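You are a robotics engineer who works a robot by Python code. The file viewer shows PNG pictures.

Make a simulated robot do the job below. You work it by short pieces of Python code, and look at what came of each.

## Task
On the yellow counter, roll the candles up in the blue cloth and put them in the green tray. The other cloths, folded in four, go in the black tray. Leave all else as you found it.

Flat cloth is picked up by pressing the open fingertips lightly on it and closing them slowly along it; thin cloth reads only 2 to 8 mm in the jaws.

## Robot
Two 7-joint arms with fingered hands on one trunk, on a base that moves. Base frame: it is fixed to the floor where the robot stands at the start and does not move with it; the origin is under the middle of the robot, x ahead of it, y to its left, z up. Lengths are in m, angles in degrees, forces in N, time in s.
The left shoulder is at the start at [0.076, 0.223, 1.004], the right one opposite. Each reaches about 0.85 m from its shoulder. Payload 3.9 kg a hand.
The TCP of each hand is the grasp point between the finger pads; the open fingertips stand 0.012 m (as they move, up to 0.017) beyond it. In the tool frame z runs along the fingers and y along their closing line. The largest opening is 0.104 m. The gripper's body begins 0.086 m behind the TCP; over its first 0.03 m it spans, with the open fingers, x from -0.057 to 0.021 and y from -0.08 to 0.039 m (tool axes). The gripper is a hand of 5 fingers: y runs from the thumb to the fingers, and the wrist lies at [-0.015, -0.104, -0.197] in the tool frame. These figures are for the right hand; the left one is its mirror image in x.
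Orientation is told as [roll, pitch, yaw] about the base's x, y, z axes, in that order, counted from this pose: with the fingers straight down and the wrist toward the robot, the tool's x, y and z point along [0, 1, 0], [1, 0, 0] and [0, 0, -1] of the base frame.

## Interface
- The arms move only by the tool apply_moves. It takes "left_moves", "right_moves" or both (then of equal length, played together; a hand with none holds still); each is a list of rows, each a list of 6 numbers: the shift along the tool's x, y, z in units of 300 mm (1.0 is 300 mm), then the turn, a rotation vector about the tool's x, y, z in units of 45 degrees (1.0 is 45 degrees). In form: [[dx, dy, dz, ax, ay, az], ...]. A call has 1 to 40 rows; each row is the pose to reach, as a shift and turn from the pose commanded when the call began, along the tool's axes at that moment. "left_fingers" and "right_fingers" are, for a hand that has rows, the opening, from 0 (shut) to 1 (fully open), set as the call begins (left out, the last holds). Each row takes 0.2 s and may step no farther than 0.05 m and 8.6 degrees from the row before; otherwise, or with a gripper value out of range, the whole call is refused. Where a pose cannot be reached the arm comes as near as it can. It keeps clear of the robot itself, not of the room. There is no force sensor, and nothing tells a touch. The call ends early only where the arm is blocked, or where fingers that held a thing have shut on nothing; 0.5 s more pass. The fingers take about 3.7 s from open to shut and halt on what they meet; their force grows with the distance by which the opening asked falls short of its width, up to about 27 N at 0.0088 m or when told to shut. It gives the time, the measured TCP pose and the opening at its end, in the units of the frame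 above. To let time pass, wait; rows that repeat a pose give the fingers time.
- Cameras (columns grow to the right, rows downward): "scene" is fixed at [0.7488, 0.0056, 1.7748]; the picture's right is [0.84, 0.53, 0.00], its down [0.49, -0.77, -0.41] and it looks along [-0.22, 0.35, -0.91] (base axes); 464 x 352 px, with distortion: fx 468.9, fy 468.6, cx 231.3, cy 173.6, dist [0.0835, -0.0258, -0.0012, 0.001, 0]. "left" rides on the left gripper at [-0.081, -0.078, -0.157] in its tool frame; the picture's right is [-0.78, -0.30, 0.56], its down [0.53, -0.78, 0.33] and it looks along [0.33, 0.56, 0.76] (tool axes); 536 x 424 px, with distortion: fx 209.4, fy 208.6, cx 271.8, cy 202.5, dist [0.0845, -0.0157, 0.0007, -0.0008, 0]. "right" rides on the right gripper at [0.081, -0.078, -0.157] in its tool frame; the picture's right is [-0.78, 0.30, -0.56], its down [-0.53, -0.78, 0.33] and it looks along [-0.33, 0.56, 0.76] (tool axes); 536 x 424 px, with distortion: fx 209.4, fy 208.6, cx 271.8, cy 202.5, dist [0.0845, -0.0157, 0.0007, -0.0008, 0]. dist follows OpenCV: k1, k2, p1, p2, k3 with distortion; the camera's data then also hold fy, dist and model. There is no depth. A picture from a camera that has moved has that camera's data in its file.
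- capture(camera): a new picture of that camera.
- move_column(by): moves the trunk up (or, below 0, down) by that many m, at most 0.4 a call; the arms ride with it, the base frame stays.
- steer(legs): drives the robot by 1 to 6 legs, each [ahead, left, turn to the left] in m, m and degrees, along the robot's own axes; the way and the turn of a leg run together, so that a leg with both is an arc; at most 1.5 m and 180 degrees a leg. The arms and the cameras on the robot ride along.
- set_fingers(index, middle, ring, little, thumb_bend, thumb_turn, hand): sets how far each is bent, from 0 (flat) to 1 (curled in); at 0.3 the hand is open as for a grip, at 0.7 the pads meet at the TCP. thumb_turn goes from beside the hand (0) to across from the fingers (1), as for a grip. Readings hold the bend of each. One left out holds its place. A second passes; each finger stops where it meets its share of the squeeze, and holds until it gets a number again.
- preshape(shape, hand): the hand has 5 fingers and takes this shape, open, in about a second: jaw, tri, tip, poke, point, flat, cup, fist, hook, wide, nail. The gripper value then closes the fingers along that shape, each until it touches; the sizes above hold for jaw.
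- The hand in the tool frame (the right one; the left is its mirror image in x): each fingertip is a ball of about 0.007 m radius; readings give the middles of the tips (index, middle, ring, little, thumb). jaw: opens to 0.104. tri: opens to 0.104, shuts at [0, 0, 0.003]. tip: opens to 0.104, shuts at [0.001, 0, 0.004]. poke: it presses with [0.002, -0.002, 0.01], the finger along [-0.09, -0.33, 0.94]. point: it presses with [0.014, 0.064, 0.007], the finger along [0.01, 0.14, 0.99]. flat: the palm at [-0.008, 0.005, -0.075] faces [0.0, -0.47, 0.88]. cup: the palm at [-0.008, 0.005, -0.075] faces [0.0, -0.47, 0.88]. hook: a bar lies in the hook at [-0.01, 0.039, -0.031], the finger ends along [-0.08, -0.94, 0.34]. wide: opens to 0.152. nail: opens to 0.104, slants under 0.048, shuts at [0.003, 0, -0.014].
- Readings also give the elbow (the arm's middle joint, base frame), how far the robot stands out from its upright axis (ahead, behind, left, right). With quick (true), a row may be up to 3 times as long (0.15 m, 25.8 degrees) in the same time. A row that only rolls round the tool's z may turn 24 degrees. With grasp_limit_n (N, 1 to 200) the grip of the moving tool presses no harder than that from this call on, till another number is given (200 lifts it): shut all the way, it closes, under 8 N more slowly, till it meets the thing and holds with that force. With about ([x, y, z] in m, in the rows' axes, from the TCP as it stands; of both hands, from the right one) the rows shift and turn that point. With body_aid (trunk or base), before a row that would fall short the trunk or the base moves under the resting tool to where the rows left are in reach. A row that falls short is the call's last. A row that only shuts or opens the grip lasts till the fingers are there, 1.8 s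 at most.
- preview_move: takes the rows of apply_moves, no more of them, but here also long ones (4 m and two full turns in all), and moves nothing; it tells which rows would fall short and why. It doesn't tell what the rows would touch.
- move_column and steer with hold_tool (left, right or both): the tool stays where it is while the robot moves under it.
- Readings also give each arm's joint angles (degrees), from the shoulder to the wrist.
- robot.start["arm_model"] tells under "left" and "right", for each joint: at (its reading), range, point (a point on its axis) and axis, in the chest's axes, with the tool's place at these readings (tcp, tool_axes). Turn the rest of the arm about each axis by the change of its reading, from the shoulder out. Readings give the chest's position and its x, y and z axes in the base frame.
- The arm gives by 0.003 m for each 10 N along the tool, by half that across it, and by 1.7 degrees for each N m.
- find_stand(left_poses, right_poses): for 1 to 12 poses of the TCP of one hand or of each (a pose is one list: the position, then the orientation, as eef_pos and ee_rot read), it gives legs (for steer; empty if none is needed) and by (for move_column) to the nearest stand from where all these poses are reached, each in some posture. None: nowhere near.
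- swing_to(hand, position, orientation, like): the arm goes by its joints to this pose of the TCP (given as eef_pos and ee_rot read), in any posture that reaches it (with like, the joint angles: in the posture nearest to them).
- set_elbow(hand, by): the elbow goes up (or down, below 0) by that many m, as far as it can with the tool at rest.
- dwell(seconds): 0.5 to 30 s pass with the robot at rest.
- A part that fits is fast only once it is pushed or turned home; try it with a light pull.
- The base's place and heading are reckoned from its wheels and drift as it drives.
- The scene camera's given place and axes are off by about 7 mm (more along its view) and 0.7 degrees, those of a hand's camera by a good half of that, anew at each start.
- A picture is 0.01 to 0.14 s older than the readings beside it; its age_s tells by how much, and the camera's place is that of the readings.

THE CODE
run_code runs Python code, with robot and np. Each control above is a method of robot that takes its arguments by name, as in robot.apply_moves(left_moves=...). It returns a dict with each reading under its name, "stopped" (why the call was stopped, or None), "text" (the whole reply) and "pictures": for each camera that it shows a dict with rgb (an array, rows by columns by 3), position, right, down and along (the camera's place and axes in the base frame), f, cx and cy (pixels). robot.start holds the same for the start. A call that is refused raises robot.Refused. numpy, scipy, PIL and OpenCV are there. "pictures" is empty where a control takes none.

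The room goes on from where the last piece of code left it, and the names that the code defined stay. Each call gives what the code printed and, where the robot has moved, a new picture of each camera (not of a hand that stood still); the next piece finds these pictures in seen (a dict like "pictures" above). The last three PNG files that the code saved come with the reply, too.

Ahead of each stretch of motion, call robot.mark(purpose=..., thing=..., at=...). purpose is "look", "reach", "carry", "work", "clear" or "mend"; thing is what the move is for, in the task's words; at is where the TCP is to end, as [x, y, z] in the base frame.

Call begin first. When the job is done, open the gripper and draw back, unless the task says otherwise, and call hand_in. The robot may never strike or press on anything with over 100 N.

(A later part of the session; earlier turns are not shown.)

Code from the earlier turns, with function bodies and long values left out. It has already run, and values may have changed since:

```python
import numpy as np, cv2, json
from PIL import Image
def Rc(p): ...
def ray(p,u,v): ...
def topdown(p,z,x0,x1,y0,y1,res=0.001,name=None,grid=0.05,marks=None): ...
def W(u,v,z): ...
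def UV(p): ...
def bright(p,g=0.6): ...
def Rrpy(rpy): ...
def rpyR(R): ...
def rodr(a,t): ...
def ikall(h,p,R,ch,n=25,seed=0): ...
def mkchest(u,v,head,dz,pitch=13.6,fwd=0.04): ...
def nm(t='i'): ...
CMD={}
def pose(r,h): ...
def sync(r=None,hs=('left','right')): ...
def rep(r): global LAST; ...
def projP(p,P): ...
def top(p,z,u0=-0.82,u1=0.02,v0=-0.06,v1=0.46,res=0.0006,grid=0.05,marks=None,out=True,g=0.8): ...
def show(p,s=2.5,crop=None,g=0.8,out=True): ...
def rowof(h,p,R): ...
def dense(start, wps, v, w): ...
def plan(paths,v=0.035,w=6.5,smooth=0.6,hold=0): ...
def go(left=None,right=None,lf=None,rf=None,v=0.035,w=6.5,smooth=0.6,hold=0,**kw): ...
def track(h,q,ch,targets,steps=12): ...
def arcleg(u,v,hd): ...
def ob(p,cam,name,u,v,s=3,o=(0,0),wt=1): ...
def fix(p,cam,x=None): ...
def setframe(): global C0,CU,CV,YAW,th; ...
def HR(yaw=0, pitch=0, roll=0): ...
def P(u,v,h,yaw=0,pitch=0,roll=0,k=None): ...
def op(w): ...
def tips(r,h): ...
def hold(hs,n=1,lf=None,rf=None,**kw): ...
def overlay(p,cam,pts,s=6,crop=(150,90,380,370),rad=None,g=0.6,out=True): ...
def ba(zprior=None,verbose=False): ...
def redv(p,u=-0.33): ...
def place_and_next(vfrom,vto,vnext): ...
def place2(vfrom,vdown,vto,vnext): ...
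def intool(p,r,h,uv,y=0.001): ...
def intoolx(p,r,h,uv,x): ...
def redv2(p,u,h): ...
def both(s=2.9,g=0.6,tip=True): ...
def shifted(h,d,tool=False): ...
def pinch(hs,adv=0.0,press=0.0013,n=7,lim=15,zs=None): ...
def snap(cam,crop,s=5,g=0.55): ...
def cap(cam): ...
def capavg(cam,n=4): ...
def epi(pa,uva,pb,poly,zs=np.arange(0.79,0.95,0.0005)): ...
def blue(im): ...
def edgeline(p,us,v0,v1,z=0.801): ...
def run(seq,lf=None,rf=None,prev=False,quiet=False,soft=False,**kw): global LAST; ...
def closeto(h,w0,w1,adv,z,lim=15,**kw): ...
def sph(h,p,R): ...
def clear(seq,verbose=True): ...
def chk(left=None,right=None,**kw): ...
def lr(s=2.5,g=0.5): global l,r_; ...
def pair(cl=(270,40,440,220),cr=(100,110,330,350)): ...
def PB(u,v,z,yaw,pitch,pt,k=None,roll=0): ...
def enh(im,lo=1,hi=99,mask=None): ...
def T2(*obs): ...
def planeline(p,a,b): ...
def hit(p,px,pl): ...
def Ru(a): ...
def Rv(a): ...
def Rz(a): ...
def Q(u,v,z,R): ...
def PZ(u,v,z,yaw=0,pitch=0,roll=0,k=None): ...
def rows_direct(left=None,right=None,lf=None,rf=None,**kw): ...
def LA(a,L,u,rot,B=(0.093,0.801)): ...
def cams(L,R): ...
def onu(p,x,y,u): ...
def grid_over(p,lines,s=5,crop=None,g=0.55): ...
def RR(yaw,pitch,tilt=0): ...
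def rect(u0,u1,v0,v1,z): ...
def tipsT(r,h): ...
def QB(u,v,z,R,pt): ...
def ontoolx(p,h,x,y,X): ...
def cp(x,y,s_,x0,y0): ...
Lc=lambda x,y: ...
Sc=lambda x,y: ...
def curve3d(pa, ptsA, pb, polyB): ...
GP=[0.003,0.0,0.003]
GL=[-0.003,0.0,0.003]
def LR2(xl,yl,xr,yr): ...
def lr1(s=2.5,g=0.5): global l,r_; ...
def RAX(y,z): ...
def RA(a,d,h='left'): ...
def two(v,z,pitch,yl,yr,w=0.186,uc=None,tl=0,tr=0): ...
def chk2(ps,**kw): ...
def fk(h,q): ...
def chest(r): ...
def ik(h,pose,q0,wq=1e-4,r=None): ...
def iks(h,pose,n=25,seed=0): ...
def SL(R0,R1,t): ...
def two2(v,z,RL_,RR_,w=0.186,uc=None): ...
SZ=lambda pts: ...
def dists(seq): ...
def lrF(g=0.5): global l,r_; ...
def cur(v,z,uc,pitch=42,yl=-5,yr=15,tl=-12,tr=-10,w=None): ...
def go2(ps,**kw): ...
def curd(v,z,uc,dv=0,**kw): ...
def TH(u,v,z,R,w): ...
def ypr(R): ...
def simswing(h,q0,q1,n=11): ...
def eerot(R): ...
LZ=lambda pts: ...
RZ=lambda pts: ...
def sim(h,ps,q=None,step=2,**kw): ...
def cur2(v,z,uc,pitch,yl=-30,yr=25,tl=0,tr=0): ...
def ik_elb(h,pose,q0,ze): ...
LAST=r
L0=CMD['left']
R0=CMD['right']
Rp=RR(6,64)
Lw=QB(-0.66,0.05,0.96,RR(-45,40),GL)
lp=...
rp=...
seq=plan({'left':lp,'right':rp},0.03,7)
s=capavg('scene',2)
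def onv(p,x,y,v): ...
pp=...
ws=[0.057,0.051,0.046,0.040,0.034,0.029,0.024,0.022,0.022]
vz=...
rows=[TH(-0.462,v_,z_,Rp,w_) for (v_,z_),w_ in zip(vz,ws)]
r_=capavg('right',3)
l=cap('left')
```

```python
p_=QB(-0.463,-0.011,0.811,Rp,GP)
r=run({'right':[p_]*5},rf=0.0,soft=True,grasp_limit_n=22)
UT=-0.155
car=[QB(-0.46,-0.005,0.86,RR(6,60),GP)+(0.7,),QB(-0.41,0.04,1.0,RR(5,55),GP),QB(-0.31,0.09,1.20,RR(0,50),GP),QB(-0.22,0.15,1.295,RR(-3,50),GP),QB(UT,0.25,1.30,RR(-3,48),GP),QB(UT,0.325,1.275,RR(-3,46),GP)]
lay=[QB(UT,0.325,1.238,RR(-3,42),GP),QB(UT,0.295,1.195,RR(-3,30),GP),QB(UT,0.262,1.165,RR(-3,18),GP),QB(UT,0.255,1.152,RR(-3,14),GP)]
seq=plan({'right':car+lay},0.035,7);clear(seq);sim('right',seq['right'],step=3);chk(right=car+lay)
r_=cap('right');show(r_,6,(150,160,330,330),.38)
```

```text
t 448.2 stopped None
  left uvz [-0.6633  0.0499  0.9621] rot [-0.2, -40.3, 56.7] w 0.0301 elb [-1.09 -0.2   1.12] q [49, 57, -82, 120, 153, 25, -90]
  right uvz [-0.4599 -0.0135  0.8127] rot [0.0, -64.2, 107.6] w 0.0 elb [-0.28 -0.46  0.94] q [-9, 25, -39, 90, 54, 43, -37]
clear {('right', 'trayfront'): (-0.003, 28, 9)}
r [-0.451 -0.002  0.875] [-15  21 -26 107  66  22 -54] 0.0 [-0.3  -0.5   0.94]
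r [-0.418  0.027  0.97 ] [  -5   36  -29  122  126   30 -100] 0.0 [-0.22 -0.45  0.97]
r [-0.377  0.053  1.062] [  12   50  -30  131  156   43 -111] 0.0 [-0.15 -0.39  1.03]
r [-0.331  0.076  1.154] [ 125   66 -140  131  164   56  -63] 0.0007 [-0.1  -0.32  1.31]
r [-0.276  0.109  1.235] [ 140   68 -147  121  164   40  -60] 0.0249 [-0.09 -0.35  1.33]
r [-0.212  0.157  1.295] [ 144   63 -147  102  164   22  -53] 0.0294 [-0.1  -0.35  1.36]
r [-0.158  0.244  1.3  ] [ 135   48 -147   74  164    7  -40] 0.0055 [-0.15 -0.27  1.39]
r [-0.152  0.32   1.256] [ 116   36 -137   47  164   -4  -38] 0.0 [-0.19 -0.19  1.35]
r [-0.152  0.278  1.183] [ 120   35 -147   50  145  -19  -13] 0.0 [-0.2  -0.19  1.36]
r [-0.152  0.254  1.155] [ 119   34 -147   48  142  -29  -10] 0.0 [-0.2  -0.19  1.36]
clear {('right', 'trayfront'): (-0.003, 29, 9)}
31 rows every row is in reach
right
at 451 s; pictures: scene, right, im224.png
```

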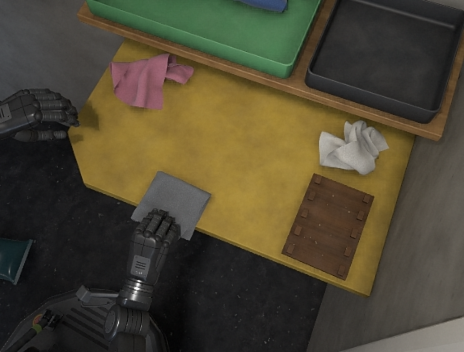

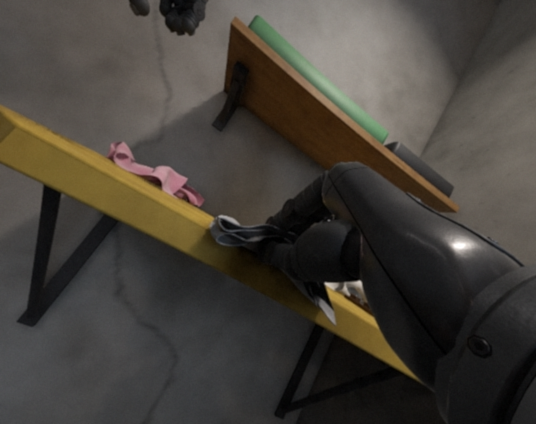

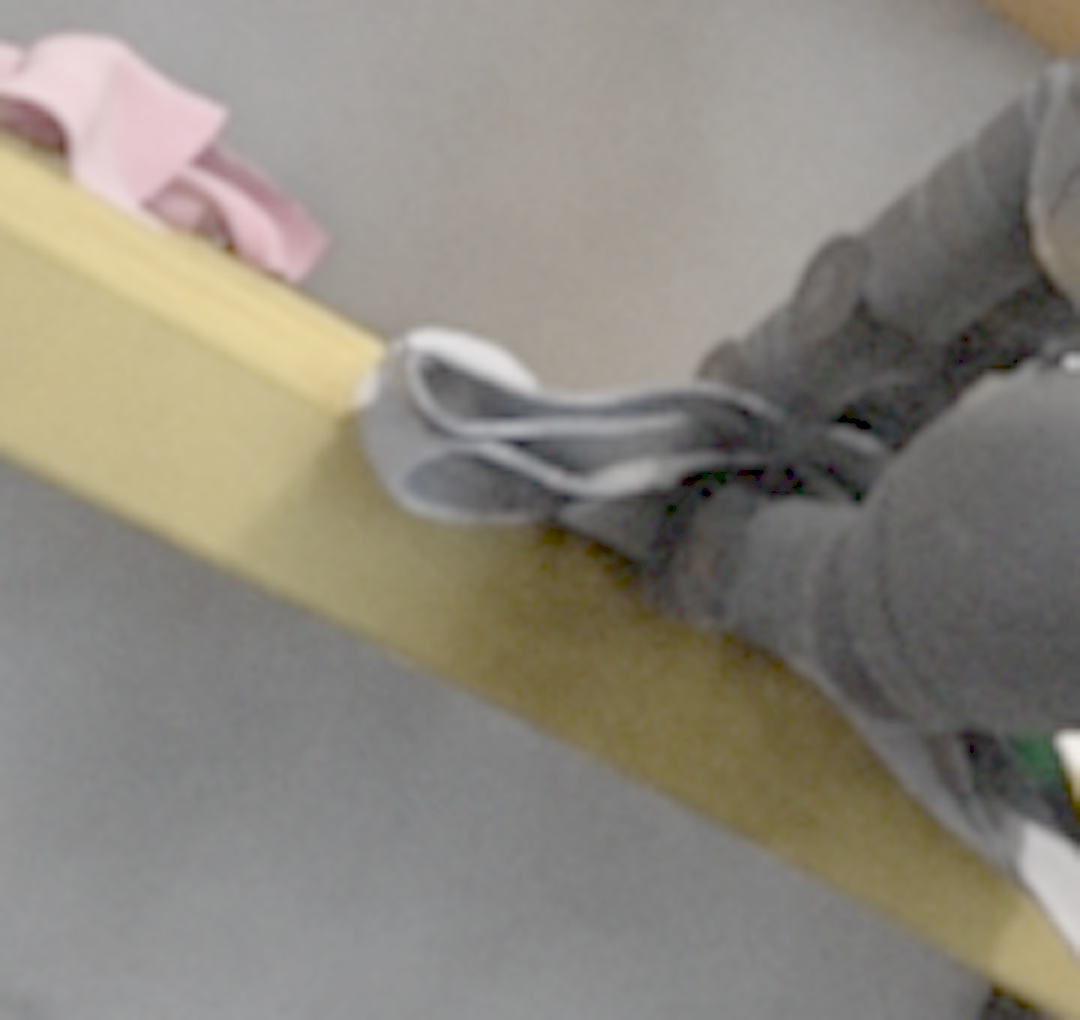

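```python
for yw in (14,22):
    car=[QB(-0.46,-0.003,0.86,RR(yw*0.8,58),GP)+(0.7,),QB(-0.43,0.04,0.99,RR(yw,52),GP),QB(-0.33,0.09,1.20,RR(yw*0.6,50),GP),QB(-0.23,0.15,1.295,RR(0,50),GP),QB(UT,0.25,1.30,RR(-3,48),GP),QB(UT,0.325,1.275,RR(-3,46),GP)]
    lay=[QB(UT,0.325,1.238,RR(-3,42),GP),QB(UT,0.298,1.195,RR(-3,30),GP),QB(UT,0.27,1.165,RR(-3,18),GP),QB(UT,0.264,1.152,RR(-3,12),GP)]
    seq=plan({'right':car+lay},0.035,7);clear(seq);sim('right',seq['right'],step=3)
```

```text
clear {('right', 'trayfront'): (0.002, 29, 9)}
r [-0.453 -0.     0.874] [-13  25 -26 107  66  18 -51] 0.0 [-0.27 -0.49  0.95]
r [-0.432  0.031  0.969] [  4  46 -37 122 132  29 -95] 0.0 [-0.17 -0.41  1.01]
r [-0.394  0.055  1.061] [  21   59  -40  129  160   37 -103] 0.0 [-0.12 -0.37  1.08]
r [-0.351  0.076  1.151] [ 108   72 -120  129  164   42  -72] 0.0004 [-0.08 -0.34  1.27]
r [-0.297  0.106  1.231] [ 141   68 -147  120  164   33  -59] 0.0155 [-0.09 -0.35  1.34]
r [-0.228  0.15   1.291] [ 145   64 -147  104  164   21  -53] 0.0258 [-0.1  -0.35  1.36]
r [-0.167  0.229  1.301] [ 137   50 -147   79  164    9  -42] 0.0086 [-0.14 -0.29  1.39]
r [-0.152  0.314  1.272] [ 118   38 -137   50  164   -2  -39] 0.0 [-0.19 -0.2   1.36]
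r [-0.152  0.294  1.196] [ 118   34 -147   48  153  -15  -20] 0.0001 [-0.2  -0.19  1.36]
r [-0.152  0.263  1.155] [ 116   31 -147   40  147  -35  -14] 0.0 [-0.22 -0.17  1.35]
clear {('right', 'trayfront'): (0.002, 30, 9)}
r [-0.456 -0.005  0.857] [ -8  33 -35 102  61  25 -38] 0.0 [-0.24 -0.47  0.96]
r [-0.437  0.023  0.945] [-11  22 -10 117  59 -13 -38] 0.0 [-0.29 -0.47  0.94]
r [-0.405  0.05   1.037] [  0  17   2 125  47 -38 -22] 0.0 [-0.3  -0.41  0.93]
r [-0.362  0.071  1.127] [ 14  20   7 127  42 -54  -9] 0.0 [-0.28 -0.34  0.95]
r [-0.314  0.096  1.213] [ 31  25   8 122  41 -66  -2] 0.0 [-0.25 -0.27  1.  ]
r [-0.247  0.136  1.278] [ 46  28   7 110  36 -69   0] 0.0 [-0.23 -0.22  1.05]
r [-0.184  0.205  1.3  ] [ 58  28   3  88  34 -62  -6] 0.0 [-0.22 -0.18  1.11]
r [-0.152  0.293  1.286] [ 71  24  -1  58  35 -49 -18] 0.0 [-0.24 -0.15  1.16]
r [-0.152  0.308  1.217] [ 74  23  -4  47  33 -52 -19] 0.0 [-0.24 -0.14  1.18]
r [-0.152  0.267  1.163] [ 77  24  -9  44  30 -69 -15] 0.0 [-0.24 -0.14  1.19]
r [-0.152  0.263  1.155] [ 79  24 -10  40  29 -71 -15] 0.0 [-0.24 -0.14  1.2 ]
at 451 s; pictures: none, as the robot has not moved
```

```python
yw=26
car=[QB(-0.46,-0.003,0.86,RR(20,58),GP)+(0.8,),QB(-0.43,0.04,0.99,RR(yw,52),GP),QB(-0.33,0.09,1.20,RR(yw*0.6,50),GP),QB(-0.23,0.15,1.295,RR(0,50),GP),QB(UT,0.25,1.30,RR(-3,48),GP),QB(UT,0.325,1.275,RR(-3,46),GP)]
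seq=plan({'right':car},0.032,7);sim('right',seq['right'],step=4)
robot.mark(purpose='carry',thing='grey cloth',at=list(map(float,W(UT,0.27,1.155))))
r=run({'right':seq['right'][:9]},soft=True)
assert r['right_joint angles'][5]<0, 'branch'
r=run({'right':seq['right'][9:]},soft=True)
r_=cap('right');s=cap('scene')
show(r_,3,(50,100,400,424),0.5);show(s,5,(290,0,464,160),0.55)
```

```text
r [-0.451  0.003  0.882] [ -6  37 -33 107  63  18 -36] 0.0 [-0.21 -0.46  0.97]
r [-0.422  0.04   0.998] [ 19  60 -47 120 130  19 -76] 0.0 [-0.12 -0.38  1.08]
r [-0.37   0.067  1.11 ] [ 47  73 -59 125 164  24 -89] 0.0 [-0.09 -0.36  1.17]
r [-0.311  0.098  1.216] [ 142   69 -147  120  164   25  -60] 0.0029 [-0.09 -0.36  1.33]
r [-0.228  0.15   1.292] [ 145   64 -147  103  164   20  -53] 0.0252 [-0.1  -0.35  1.36]
r [-0.156  0.249  1.299] [ 134   47 -147   72  164    7  -39] 0.0037 [-0.15 -0.27  1.39]
r [-0.152  0.323  1.277] [ 116   36 -134   46  163   -4  -39] 0.0 [-0.19 -0.19  1.35]
t 454.4 stopped None
  left uvz [-0.663   0.0502  0.962 ] rot [-0.2, -40.3, 56.7] w 0.0301 elb [-1.09 -0.2   1.12] q [49, 57, -82, 120, 153, 25, -90]
  right uvz [-0.4095  0.0475  1.0266] rot [0.1, -51.6, 125.6] w 0.0 elb [-0.27 -0.42  0.94] q [-1, 22, 0, 123, 56, -34, -26]
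t 459.6 stopped None
  left uvz [-0.6627  0.0511  0.9615] rot [-0.2, -40.2, 56.7] w 0.0301 elb [-1.09 -0.2   1.12] q [49, 57, -82, 120, 153, 25, -90]
  right uvz [-0.1517  0.3234  1.2768] rot [-0.3, -46.2, 98.6] w 0.0 elb [-0.24 -0.14  1.19] q [76, 24, -7, 49, 39, -44, -20]
at 460 s; pictures: scene, right, im225.png, im226.png
```

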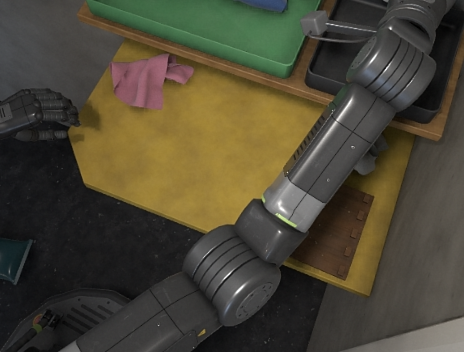

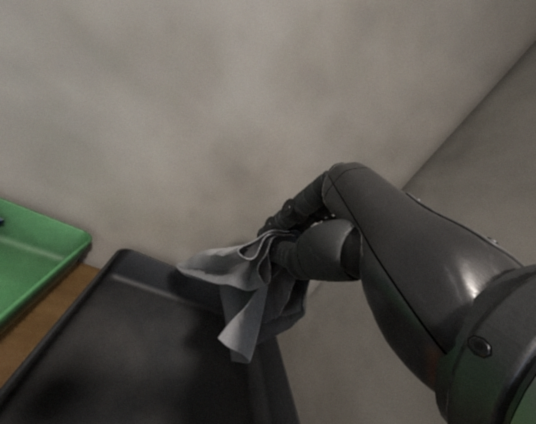

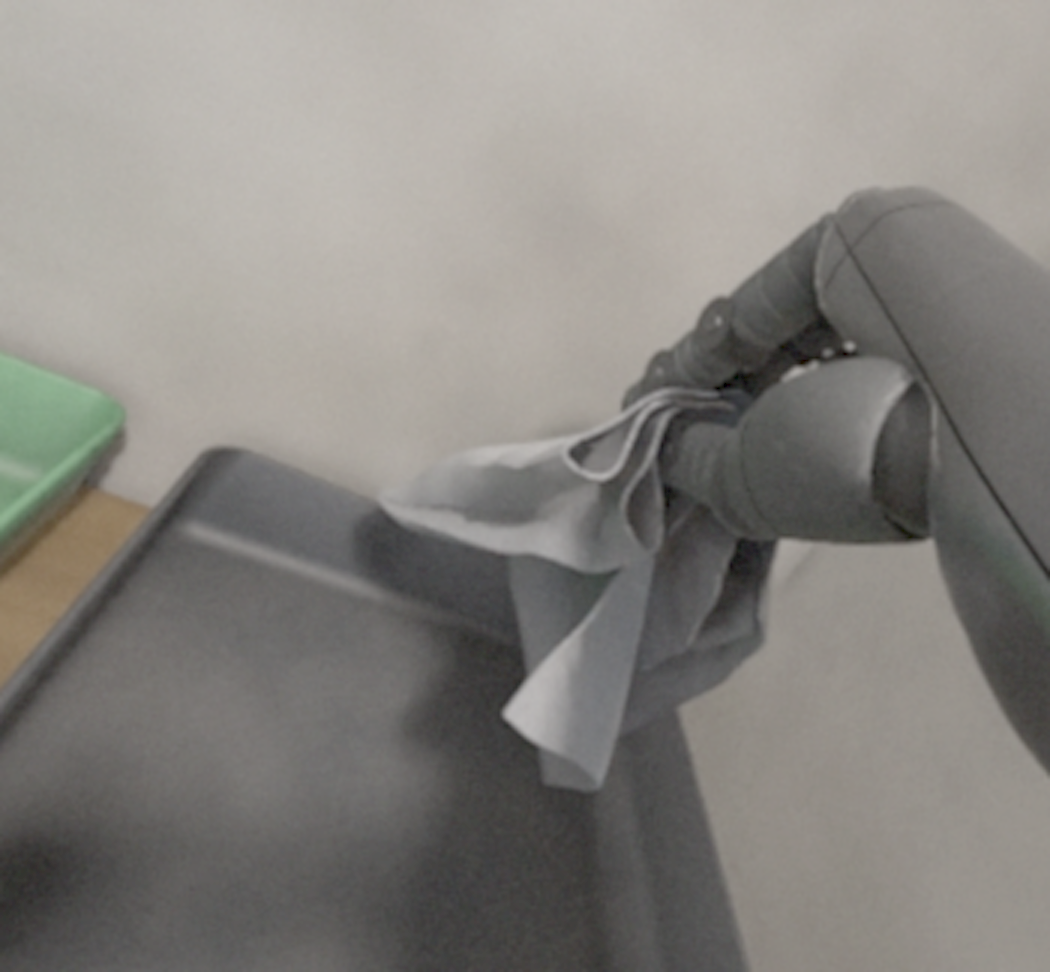

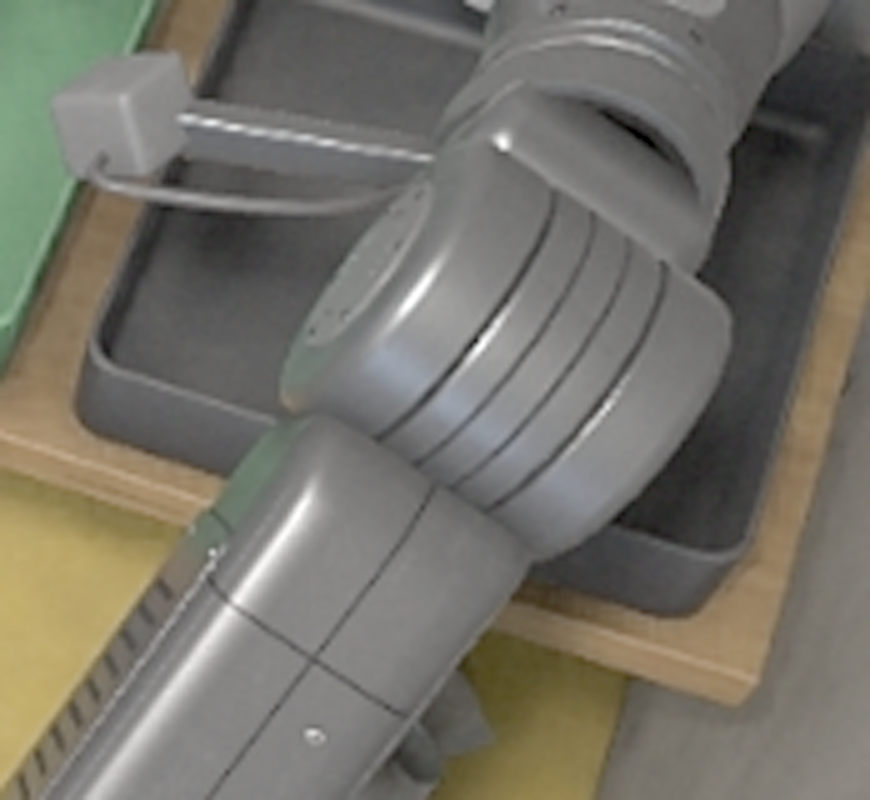

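```python
r_=capavg('right',4);l=cap('left')
show(r_,9,(165,215,325,375),0.5)
show(l,2.5,None,0.5)
print(UV(r_['position']))
for nme,(x,y) in dict(a=(505,715),b=(600,790),c=(545,785),d=(385,500),e=(760,640),f=(655,545),g=(570,455),h=(625,735)).items():
    print(nme,[onv(r_,*cp(x,y,3,50,100),v).round(3).tolist() for v in (0.29,0.32,0.35)])
```

```text
[-0.2444  0.1616  1.3287]
a [[-0.158, 0.29, 1.2], [-0.138, 0.32, 1.17], [-0.118, 0.35, 1.14]]
b [[-0.119, 0.29, 1.187], [-0.089, 0.32, 1.154], [-0.06, 0.35, 1.12]]
c [[-0.135, 0.29, 1.184], [-0.109, 0.32, 1.15], [-0.083, 0.35, 1.116]]
d [[-0.216, 0.29, 1.242], [-0.21, 0.32, 1.221], [-0.203, 0.35, 1.201]]
e [[-0.107, 0.29, 1.247], [-0.075, 0.32, 1.228], [-0.043, 0.35, 1.209]]
f [[-0.154, 0.29, 1.259], [-0.133, 0.32, 1.242], [-0.112, 0.35, 1.226]]
g [[-0.188, 0.29, 1.27], [-0.175, 0.32, 1.256], [-0.162, 0.35, 1.242]]
h [[-0.124, 0.29, 1.205], [-0.096, 0.32, 1.177], [-0.067, 0.35, 1.148]]
at 460 s; pictures: im227.png, im228.png
```

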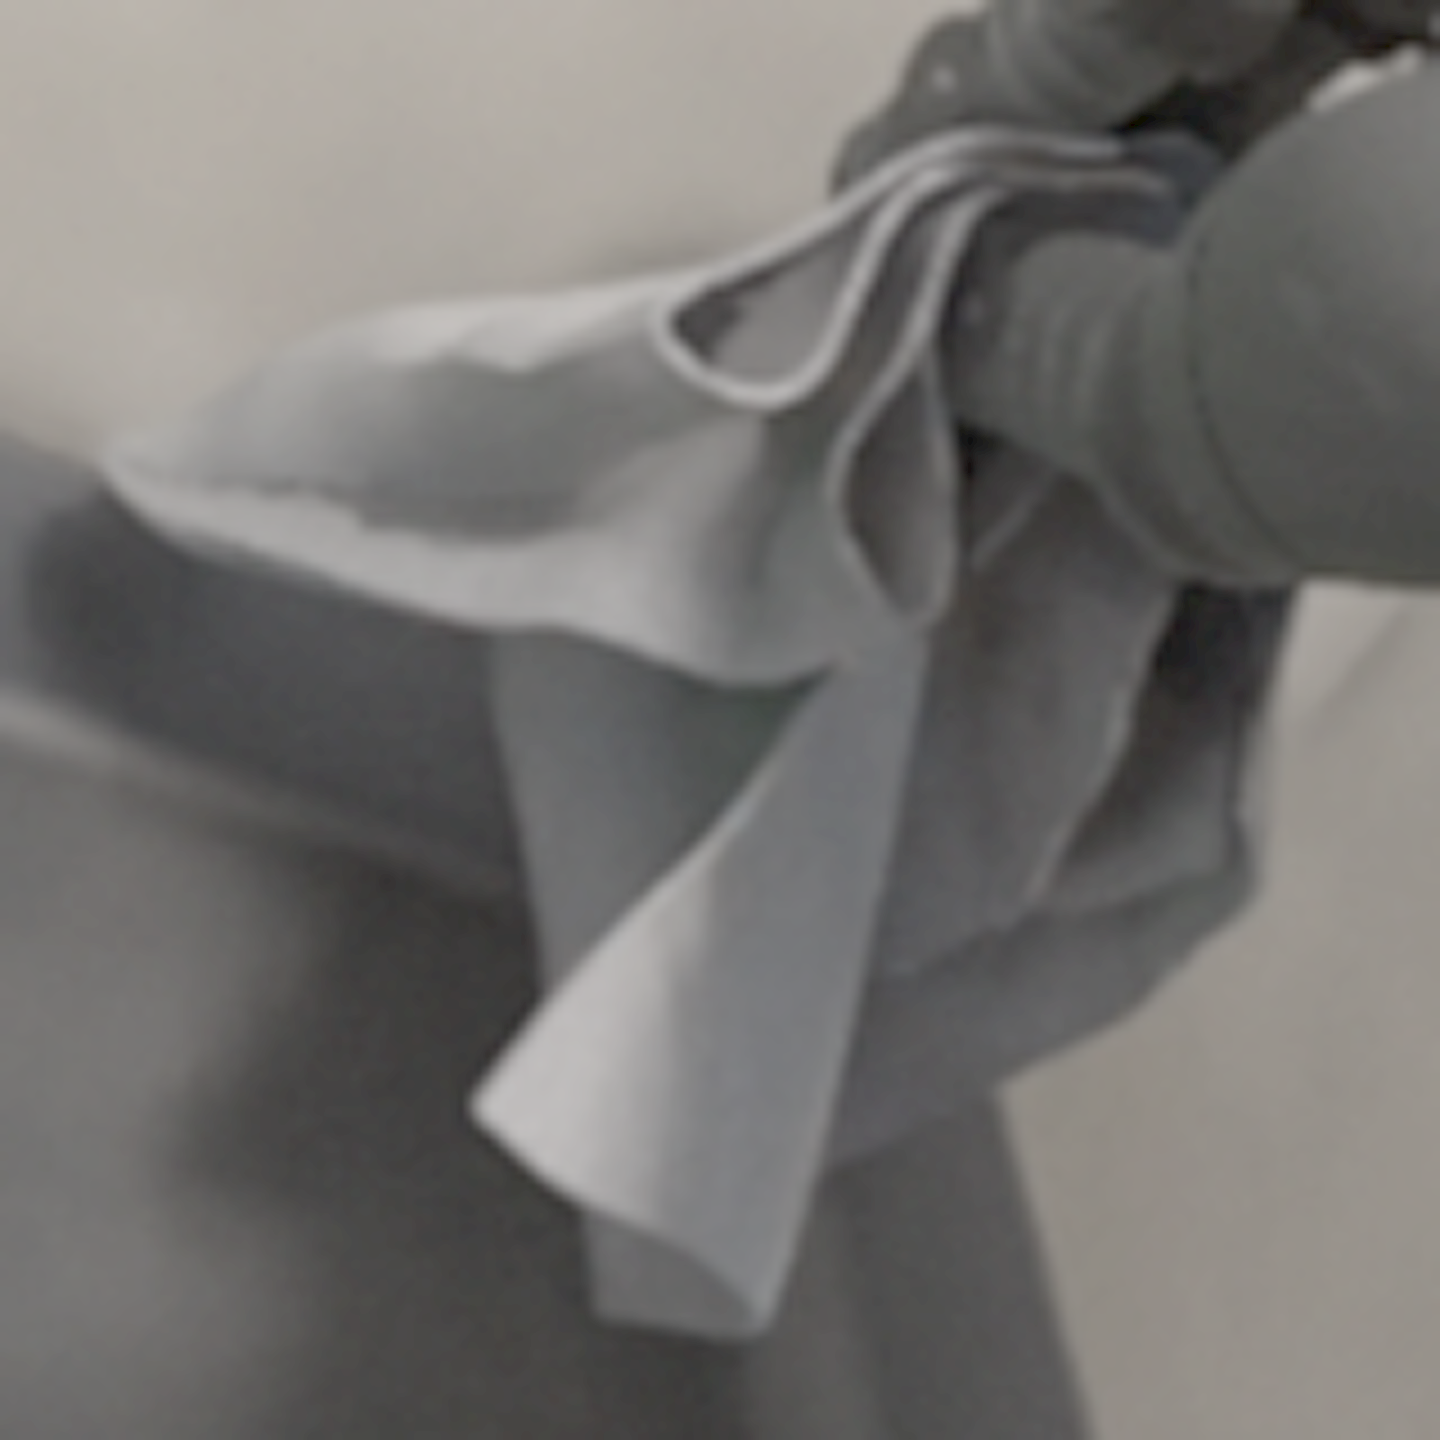

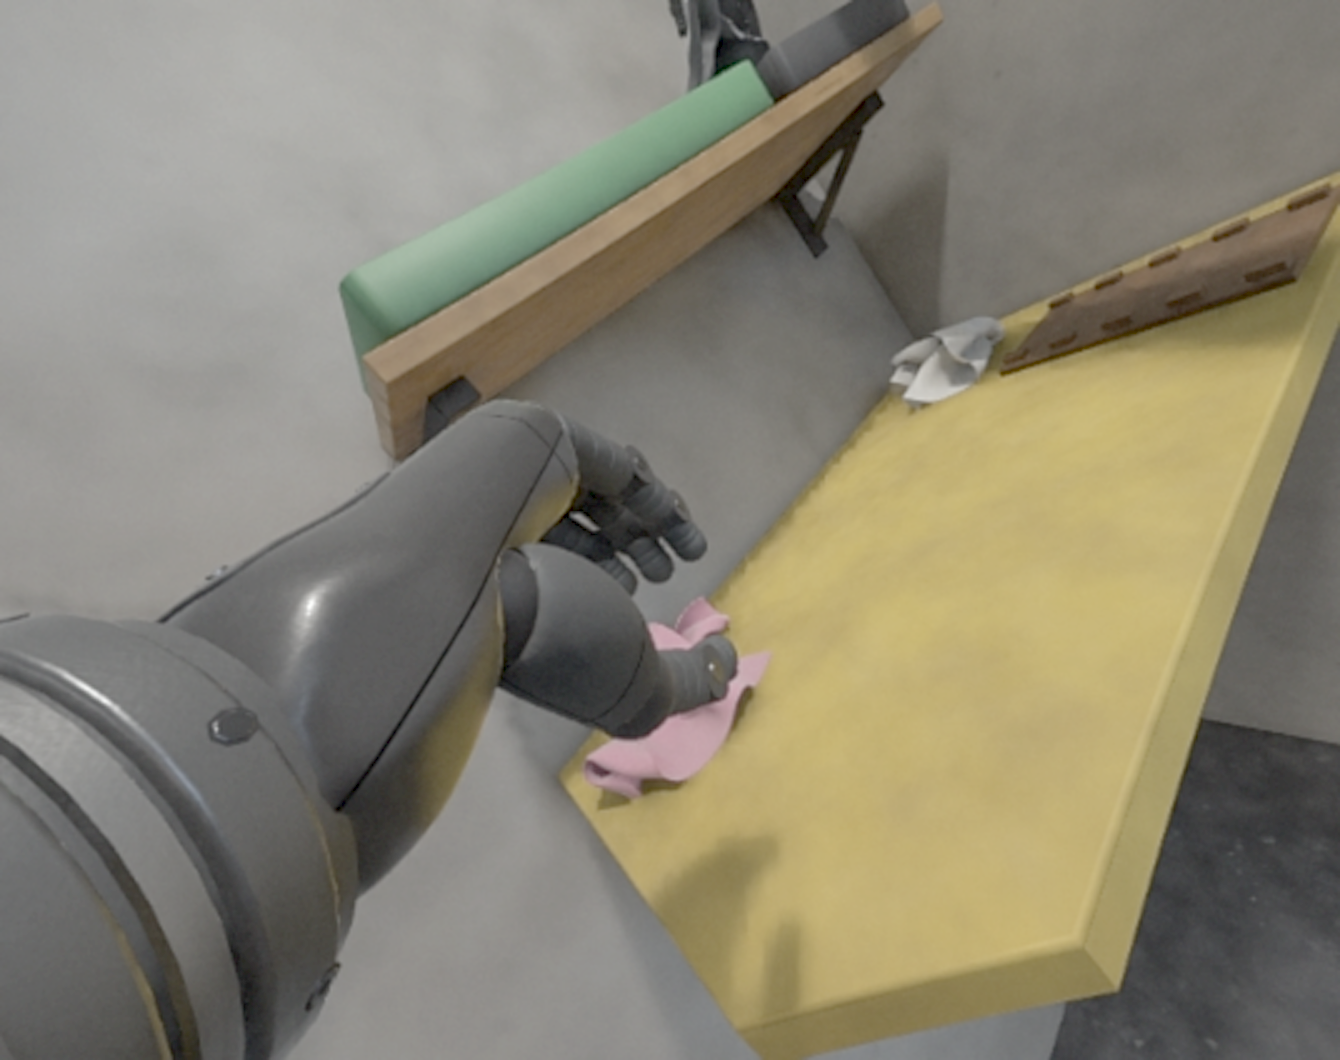

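```python
Rh=RAX((0.96,0.1,0.25),(0,0.93,-0.36))
t=QB(-0.135,0.28,1.30,Rh,GP)
seq=plan({'right':[t]},0.03,7);clear(seq);sim('right',seq['right'],step=4);chk(right=[t],w=7)
robot.mark(purpose='mend',thing='grey cloth',at=list(map(float,t[0])))
r=run(seq,soft=True)
r_=cap('right');s=cap('scene')
show(r_,5,(170,150,420,400),0.5);show(s,5,(290,0,464,160),0.55)
```

```text
clear {}
r [-0.146  0.308  1.284] [ 69  19   3  60  17 -44  12] 0.0 [-0.26 -0.14  1.15]
r [-0.14   0.291  1.292] [ 66   9  15  69  -9 -47  40] 0.0 [-0.31 -0.13  1.13]
r [-0.134  0.276  1.298] [ 68   0  23  72 -29 -52  64] 0.0 [-0.36 -0.11  1.13]
clear {}
13 rows every row is in reach
right 
t 463.0 stopped None
  left uvz [-0.6629  0.0512  0.9615] rot [-0.3, -40.3, 56.7] w 0.0301 elb [-1.09 -0.2   1.12] q [49, 57, -82, 120, 153, 25, -90]
  right uvz [-0.1346  0.2759  1.2982] rot [67.9, -14.7, 17.7] w 0.0 elb [-0.3  -0.13  1.12] q [64, 12, 6, 73, -20, -58, 77]
at 463 s; pictures: scene, right, im229.png, im230.png
```

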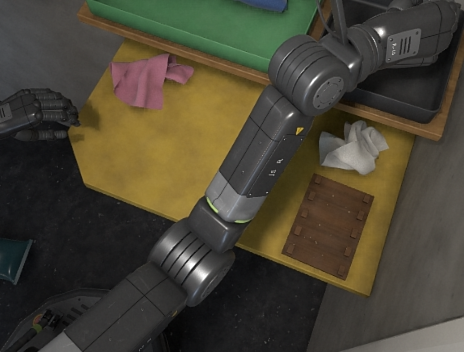

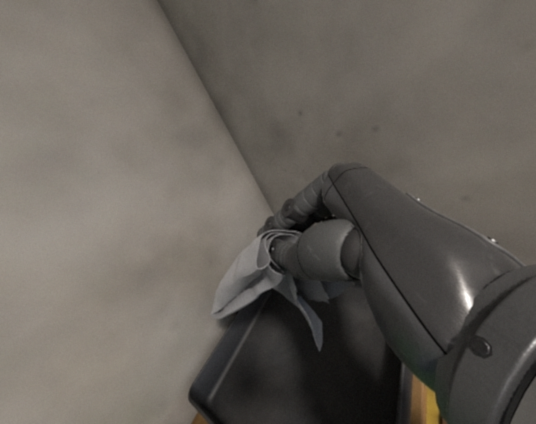

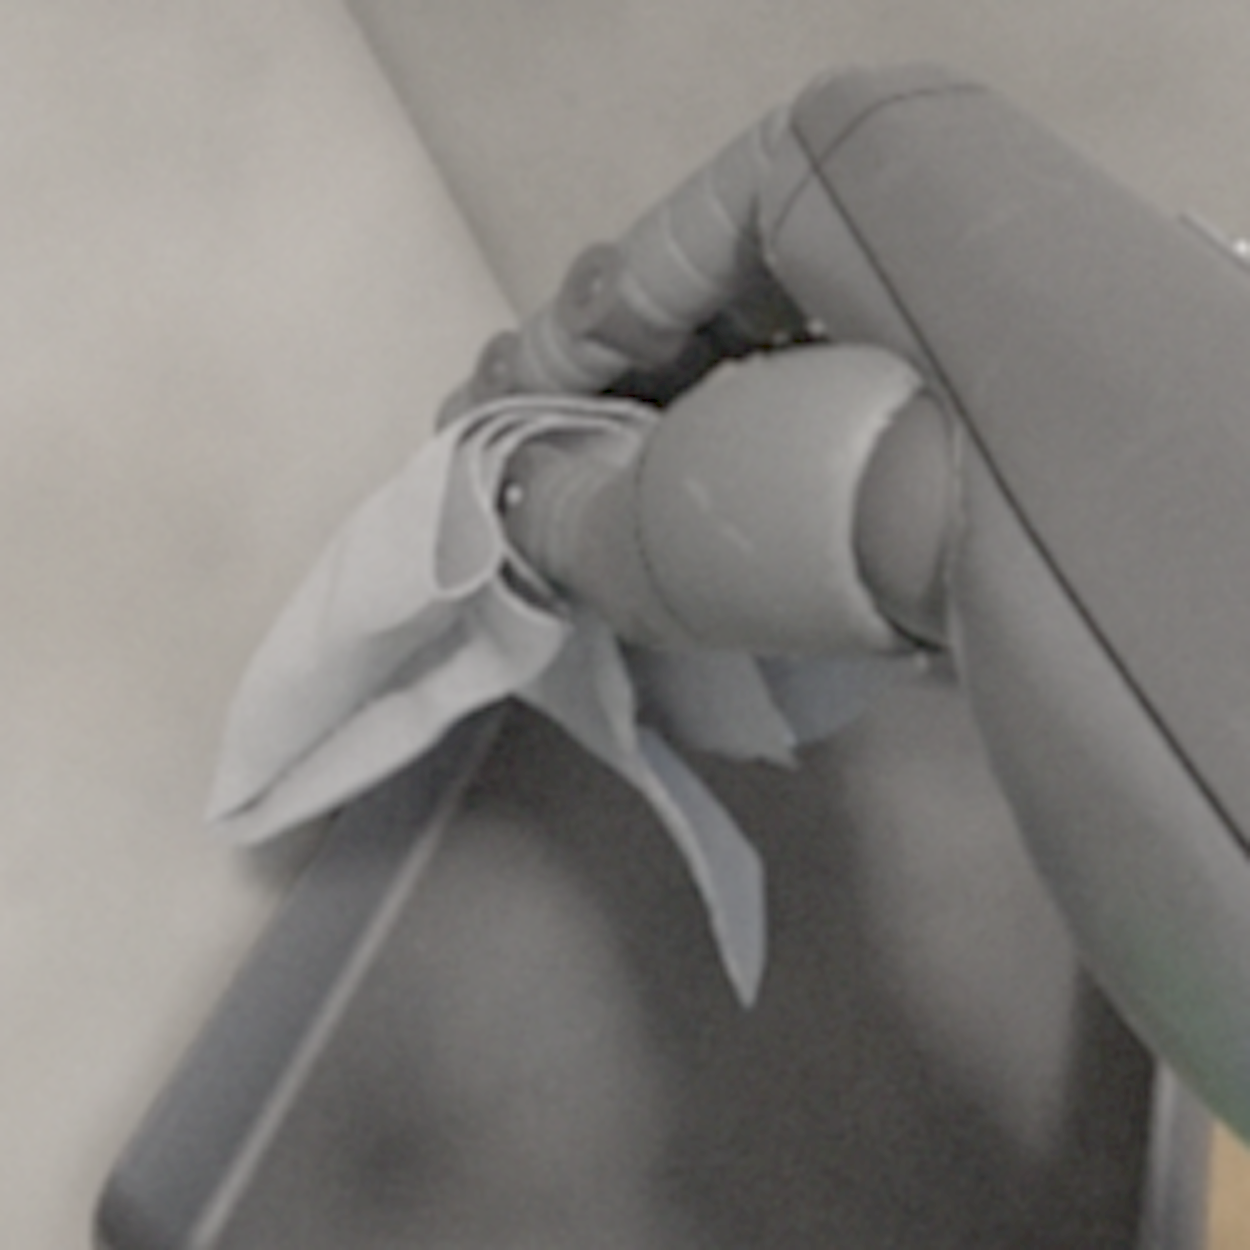

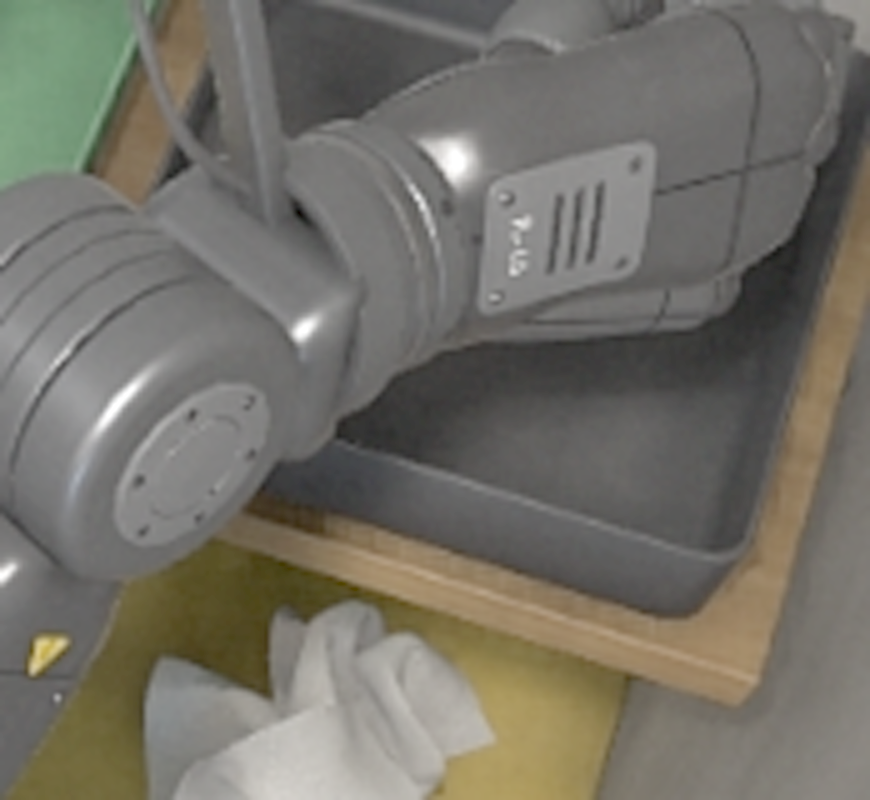

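```python
t=QB(-0.41,0.07,1.06,RR(10,32),GP)
pp=[QB(-0.19,0.15,1.32,SL(CMD['right'][1],t[1],0.35),GP),QB(-0.28,0.09,1.25,SL(CMD['right'][1],t[1],0.7),GP),t]
seq=plan({'right':pp},0.035,7.5);clear(seq);sim('right',seq['right'],step=3);chk(right=pp,w=7.5)
```

```text
clear {}
r [-0.166  0.199  1.311] [ 56  20   5  95   0 -70  58] 0.0 [-0.26 -0.17  1.09]
r [-0.216  0.128  1.298] [ 49  28   5 112  19 -79  43] 0.0 [-0.22 -0.21  1.07]
r [-0.28   0.089  1.244] [ 41  33   2 123  31 -81  32] 0.0 [-0.2  -0.24  1.05]
r [-0.339  0.079  1.161] [ 30  32  -4 128  28 -76  27] 0.0 [-0.21 -0.28  1.01]
r [-0.396  0.071  1.078] [ 23  30 -14 129  22 -69  22] 0.0 [-0.23 -0.31  0.98]
r [-0.407  0.069  1.063] [ 22  29 -16 128  21 -68  21] 0.0 [-0.23 -0.31  0.98]
clear {}
17 rows every row is in reach
right
at 463 s; pictures: scene
```

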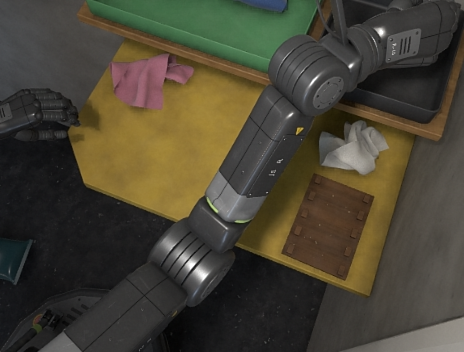

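```python
robot.mark(purpose='mend',thing='grey cloth',at=list(map(float,t[0])))
r=run({'right':seq['right'][:11]},soft=True)
r=run({'right':seq['right'][11:]},soft=True,grasp_limit_n=5)
print(tipsT(r,'right'))
lrF(); s=cap('scene'); show(s,5,(60,40,260,220),0.6)
```

```text
t 465.8 stopped None
  left uvz [-0.6628  0.0509  0.9618] rot [-0.2, -40.3, 56.7] w 0.0301 elb [-1.09 -0.2   1.12] q [49, 57, -82, 120, 153, 25, -90]
  right uvz [-0.32    0.0811  1.1901] rot [15.3, -37.3, 91.3] w 0.0 elb [-0.21 -0.27  1.02] q [34, 31, 0, 127, 30, -78, 28]
t 468.4 stopped None
  left uvz [-0.663   0.0507  0.9617] rot [-0.2, -40.3, 56.7] w 0.0301 elb [-1.09 -0.2   1.12] q [49, 57, -82, 120, 153, 25, -90]
  right uvz [-0.4063  0.0697  1.0632] rot [0.0, -31.9, 111.6] w 0.0 elb [-0.24 -0.31  0.98] q [21, 29, -15, 128, 21, -68, 20]
[[ 0.0069  0.0048  0.0041]
 [-0.0109  0.0068  0.0062]
 [-0.028   0.0008 -0.0003]
 [-0.0428  0.0017 -0.0121]
 [-0.0037 -0.006   0.0043]]
at 469 s; pictures: scene, right, i231.png, im232.png
```

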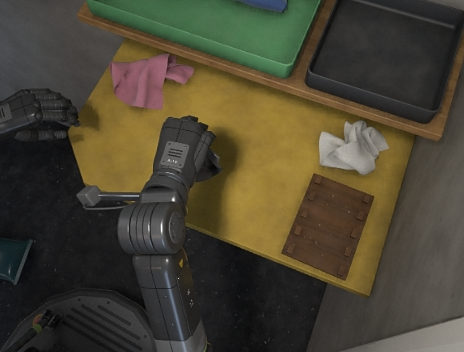

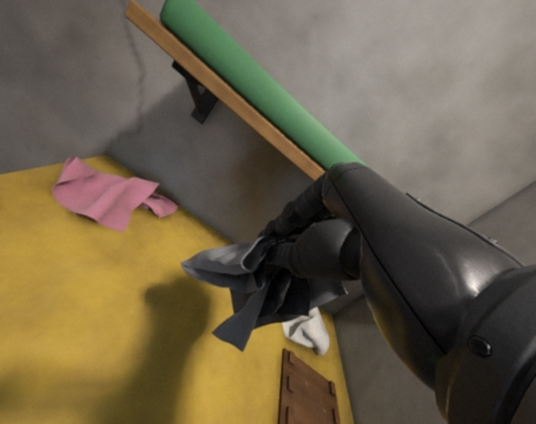

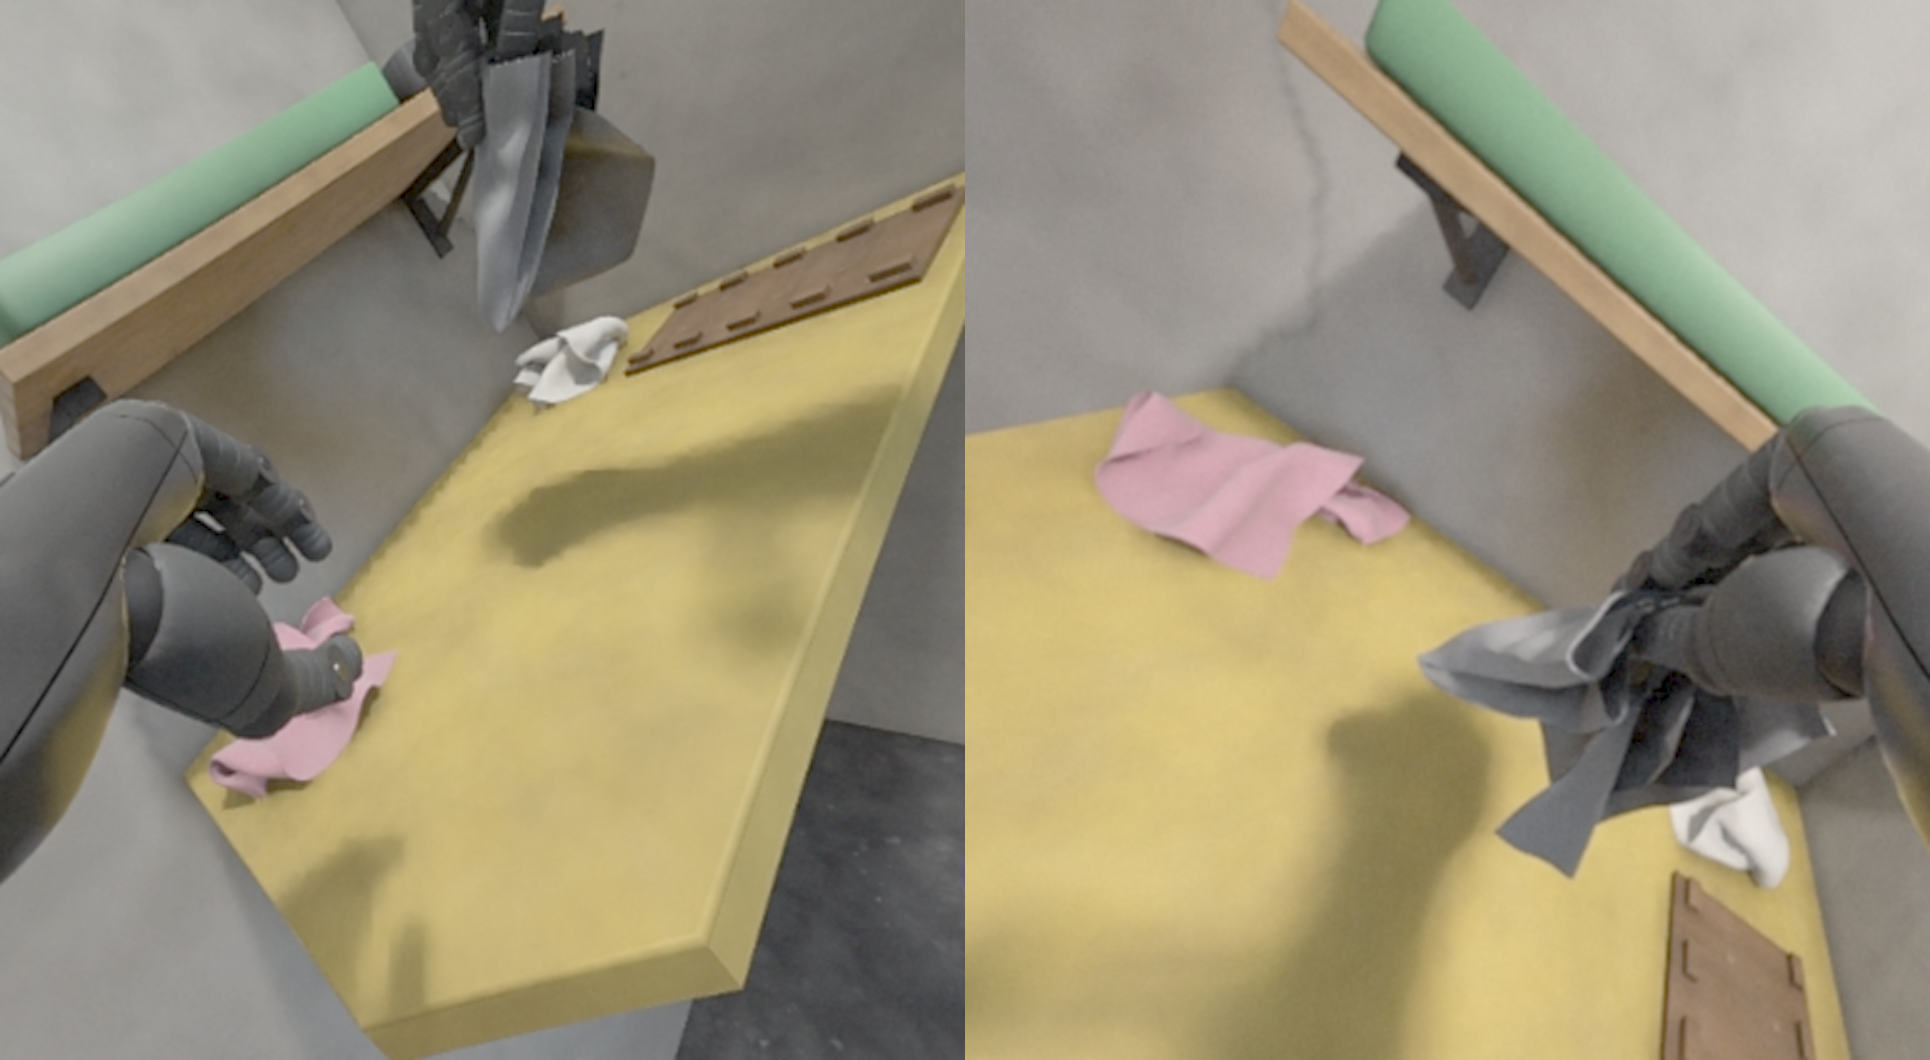

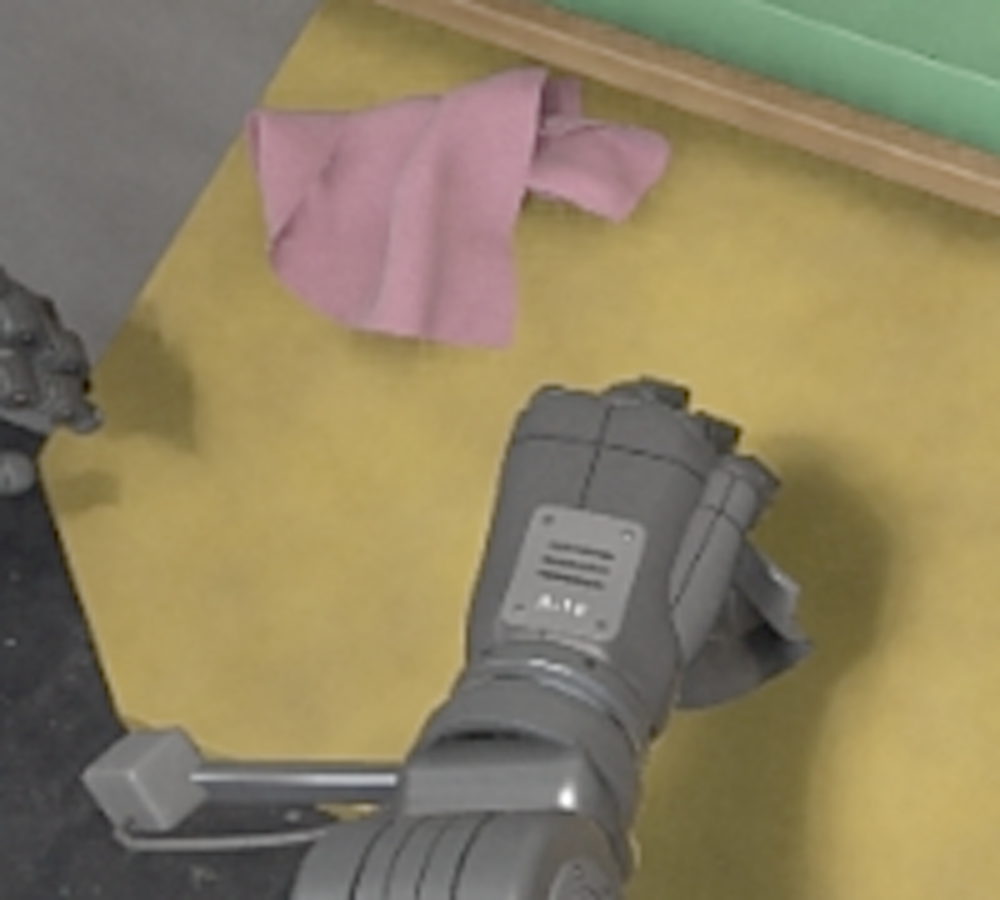

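```python
l=capavg('left',2);r_=capavg('right',2)
Image.fromarray(np.hstack([show(l,6,(310,0,430,150),.45,False),show(r_,6,(170,215,350,365),.42,False)])).save(nm())
print('centre',LR2(500,332,1420,660));print('loop top',LR2(535,55,1575,675));print('loop bottom',LR2(568,55,1615,722))
LZ=lambda pts:[cp(x,y,2.5,150,0) for x,y in pts]
RZ=lambda pts:[cp(x-965,y,2.5,0,0) for x,y in pts]
print('groove');curve3d(l,LZ([(548,70),(543,130),(532,200),(520,260),(510,315)]),r_,RZ([(1597,683),(1550,686),(1500,682),(1460,672),(1425,662)]));print(UV(l['position']))
```

```text
centre (array([-0.4588,  0.0846,  0.9709]), [0.0019, 0.0019])
loop top (array([-0.4272,  0.0221,  1.0642]), [0.0039, 0.0039])
loop bottom (array([-0.4084,  0.0217,  1.0572]), [0.0021, 0.0021])
groove
[368.7  27.5] (array([-0.4173,  0.0276,  1.0585]), 0.0012)
[366.7  51.5] (array([-0.4114,  0.0447,  1.0413]), 0.0)
[362.3  79.5] (array([-0.4073,  0.0675,  1.0174]), 0.0)
[357.5 103.5] (array([-0.3958,  0.0977,  0.9921]), 0.0)
[353.5 125.5] (array([-0.3845,  0.1314,  0.9624]), 0.0)
[-0.7221 -0.1212  1.0323]
at 469 s; pictures: i233.png
```

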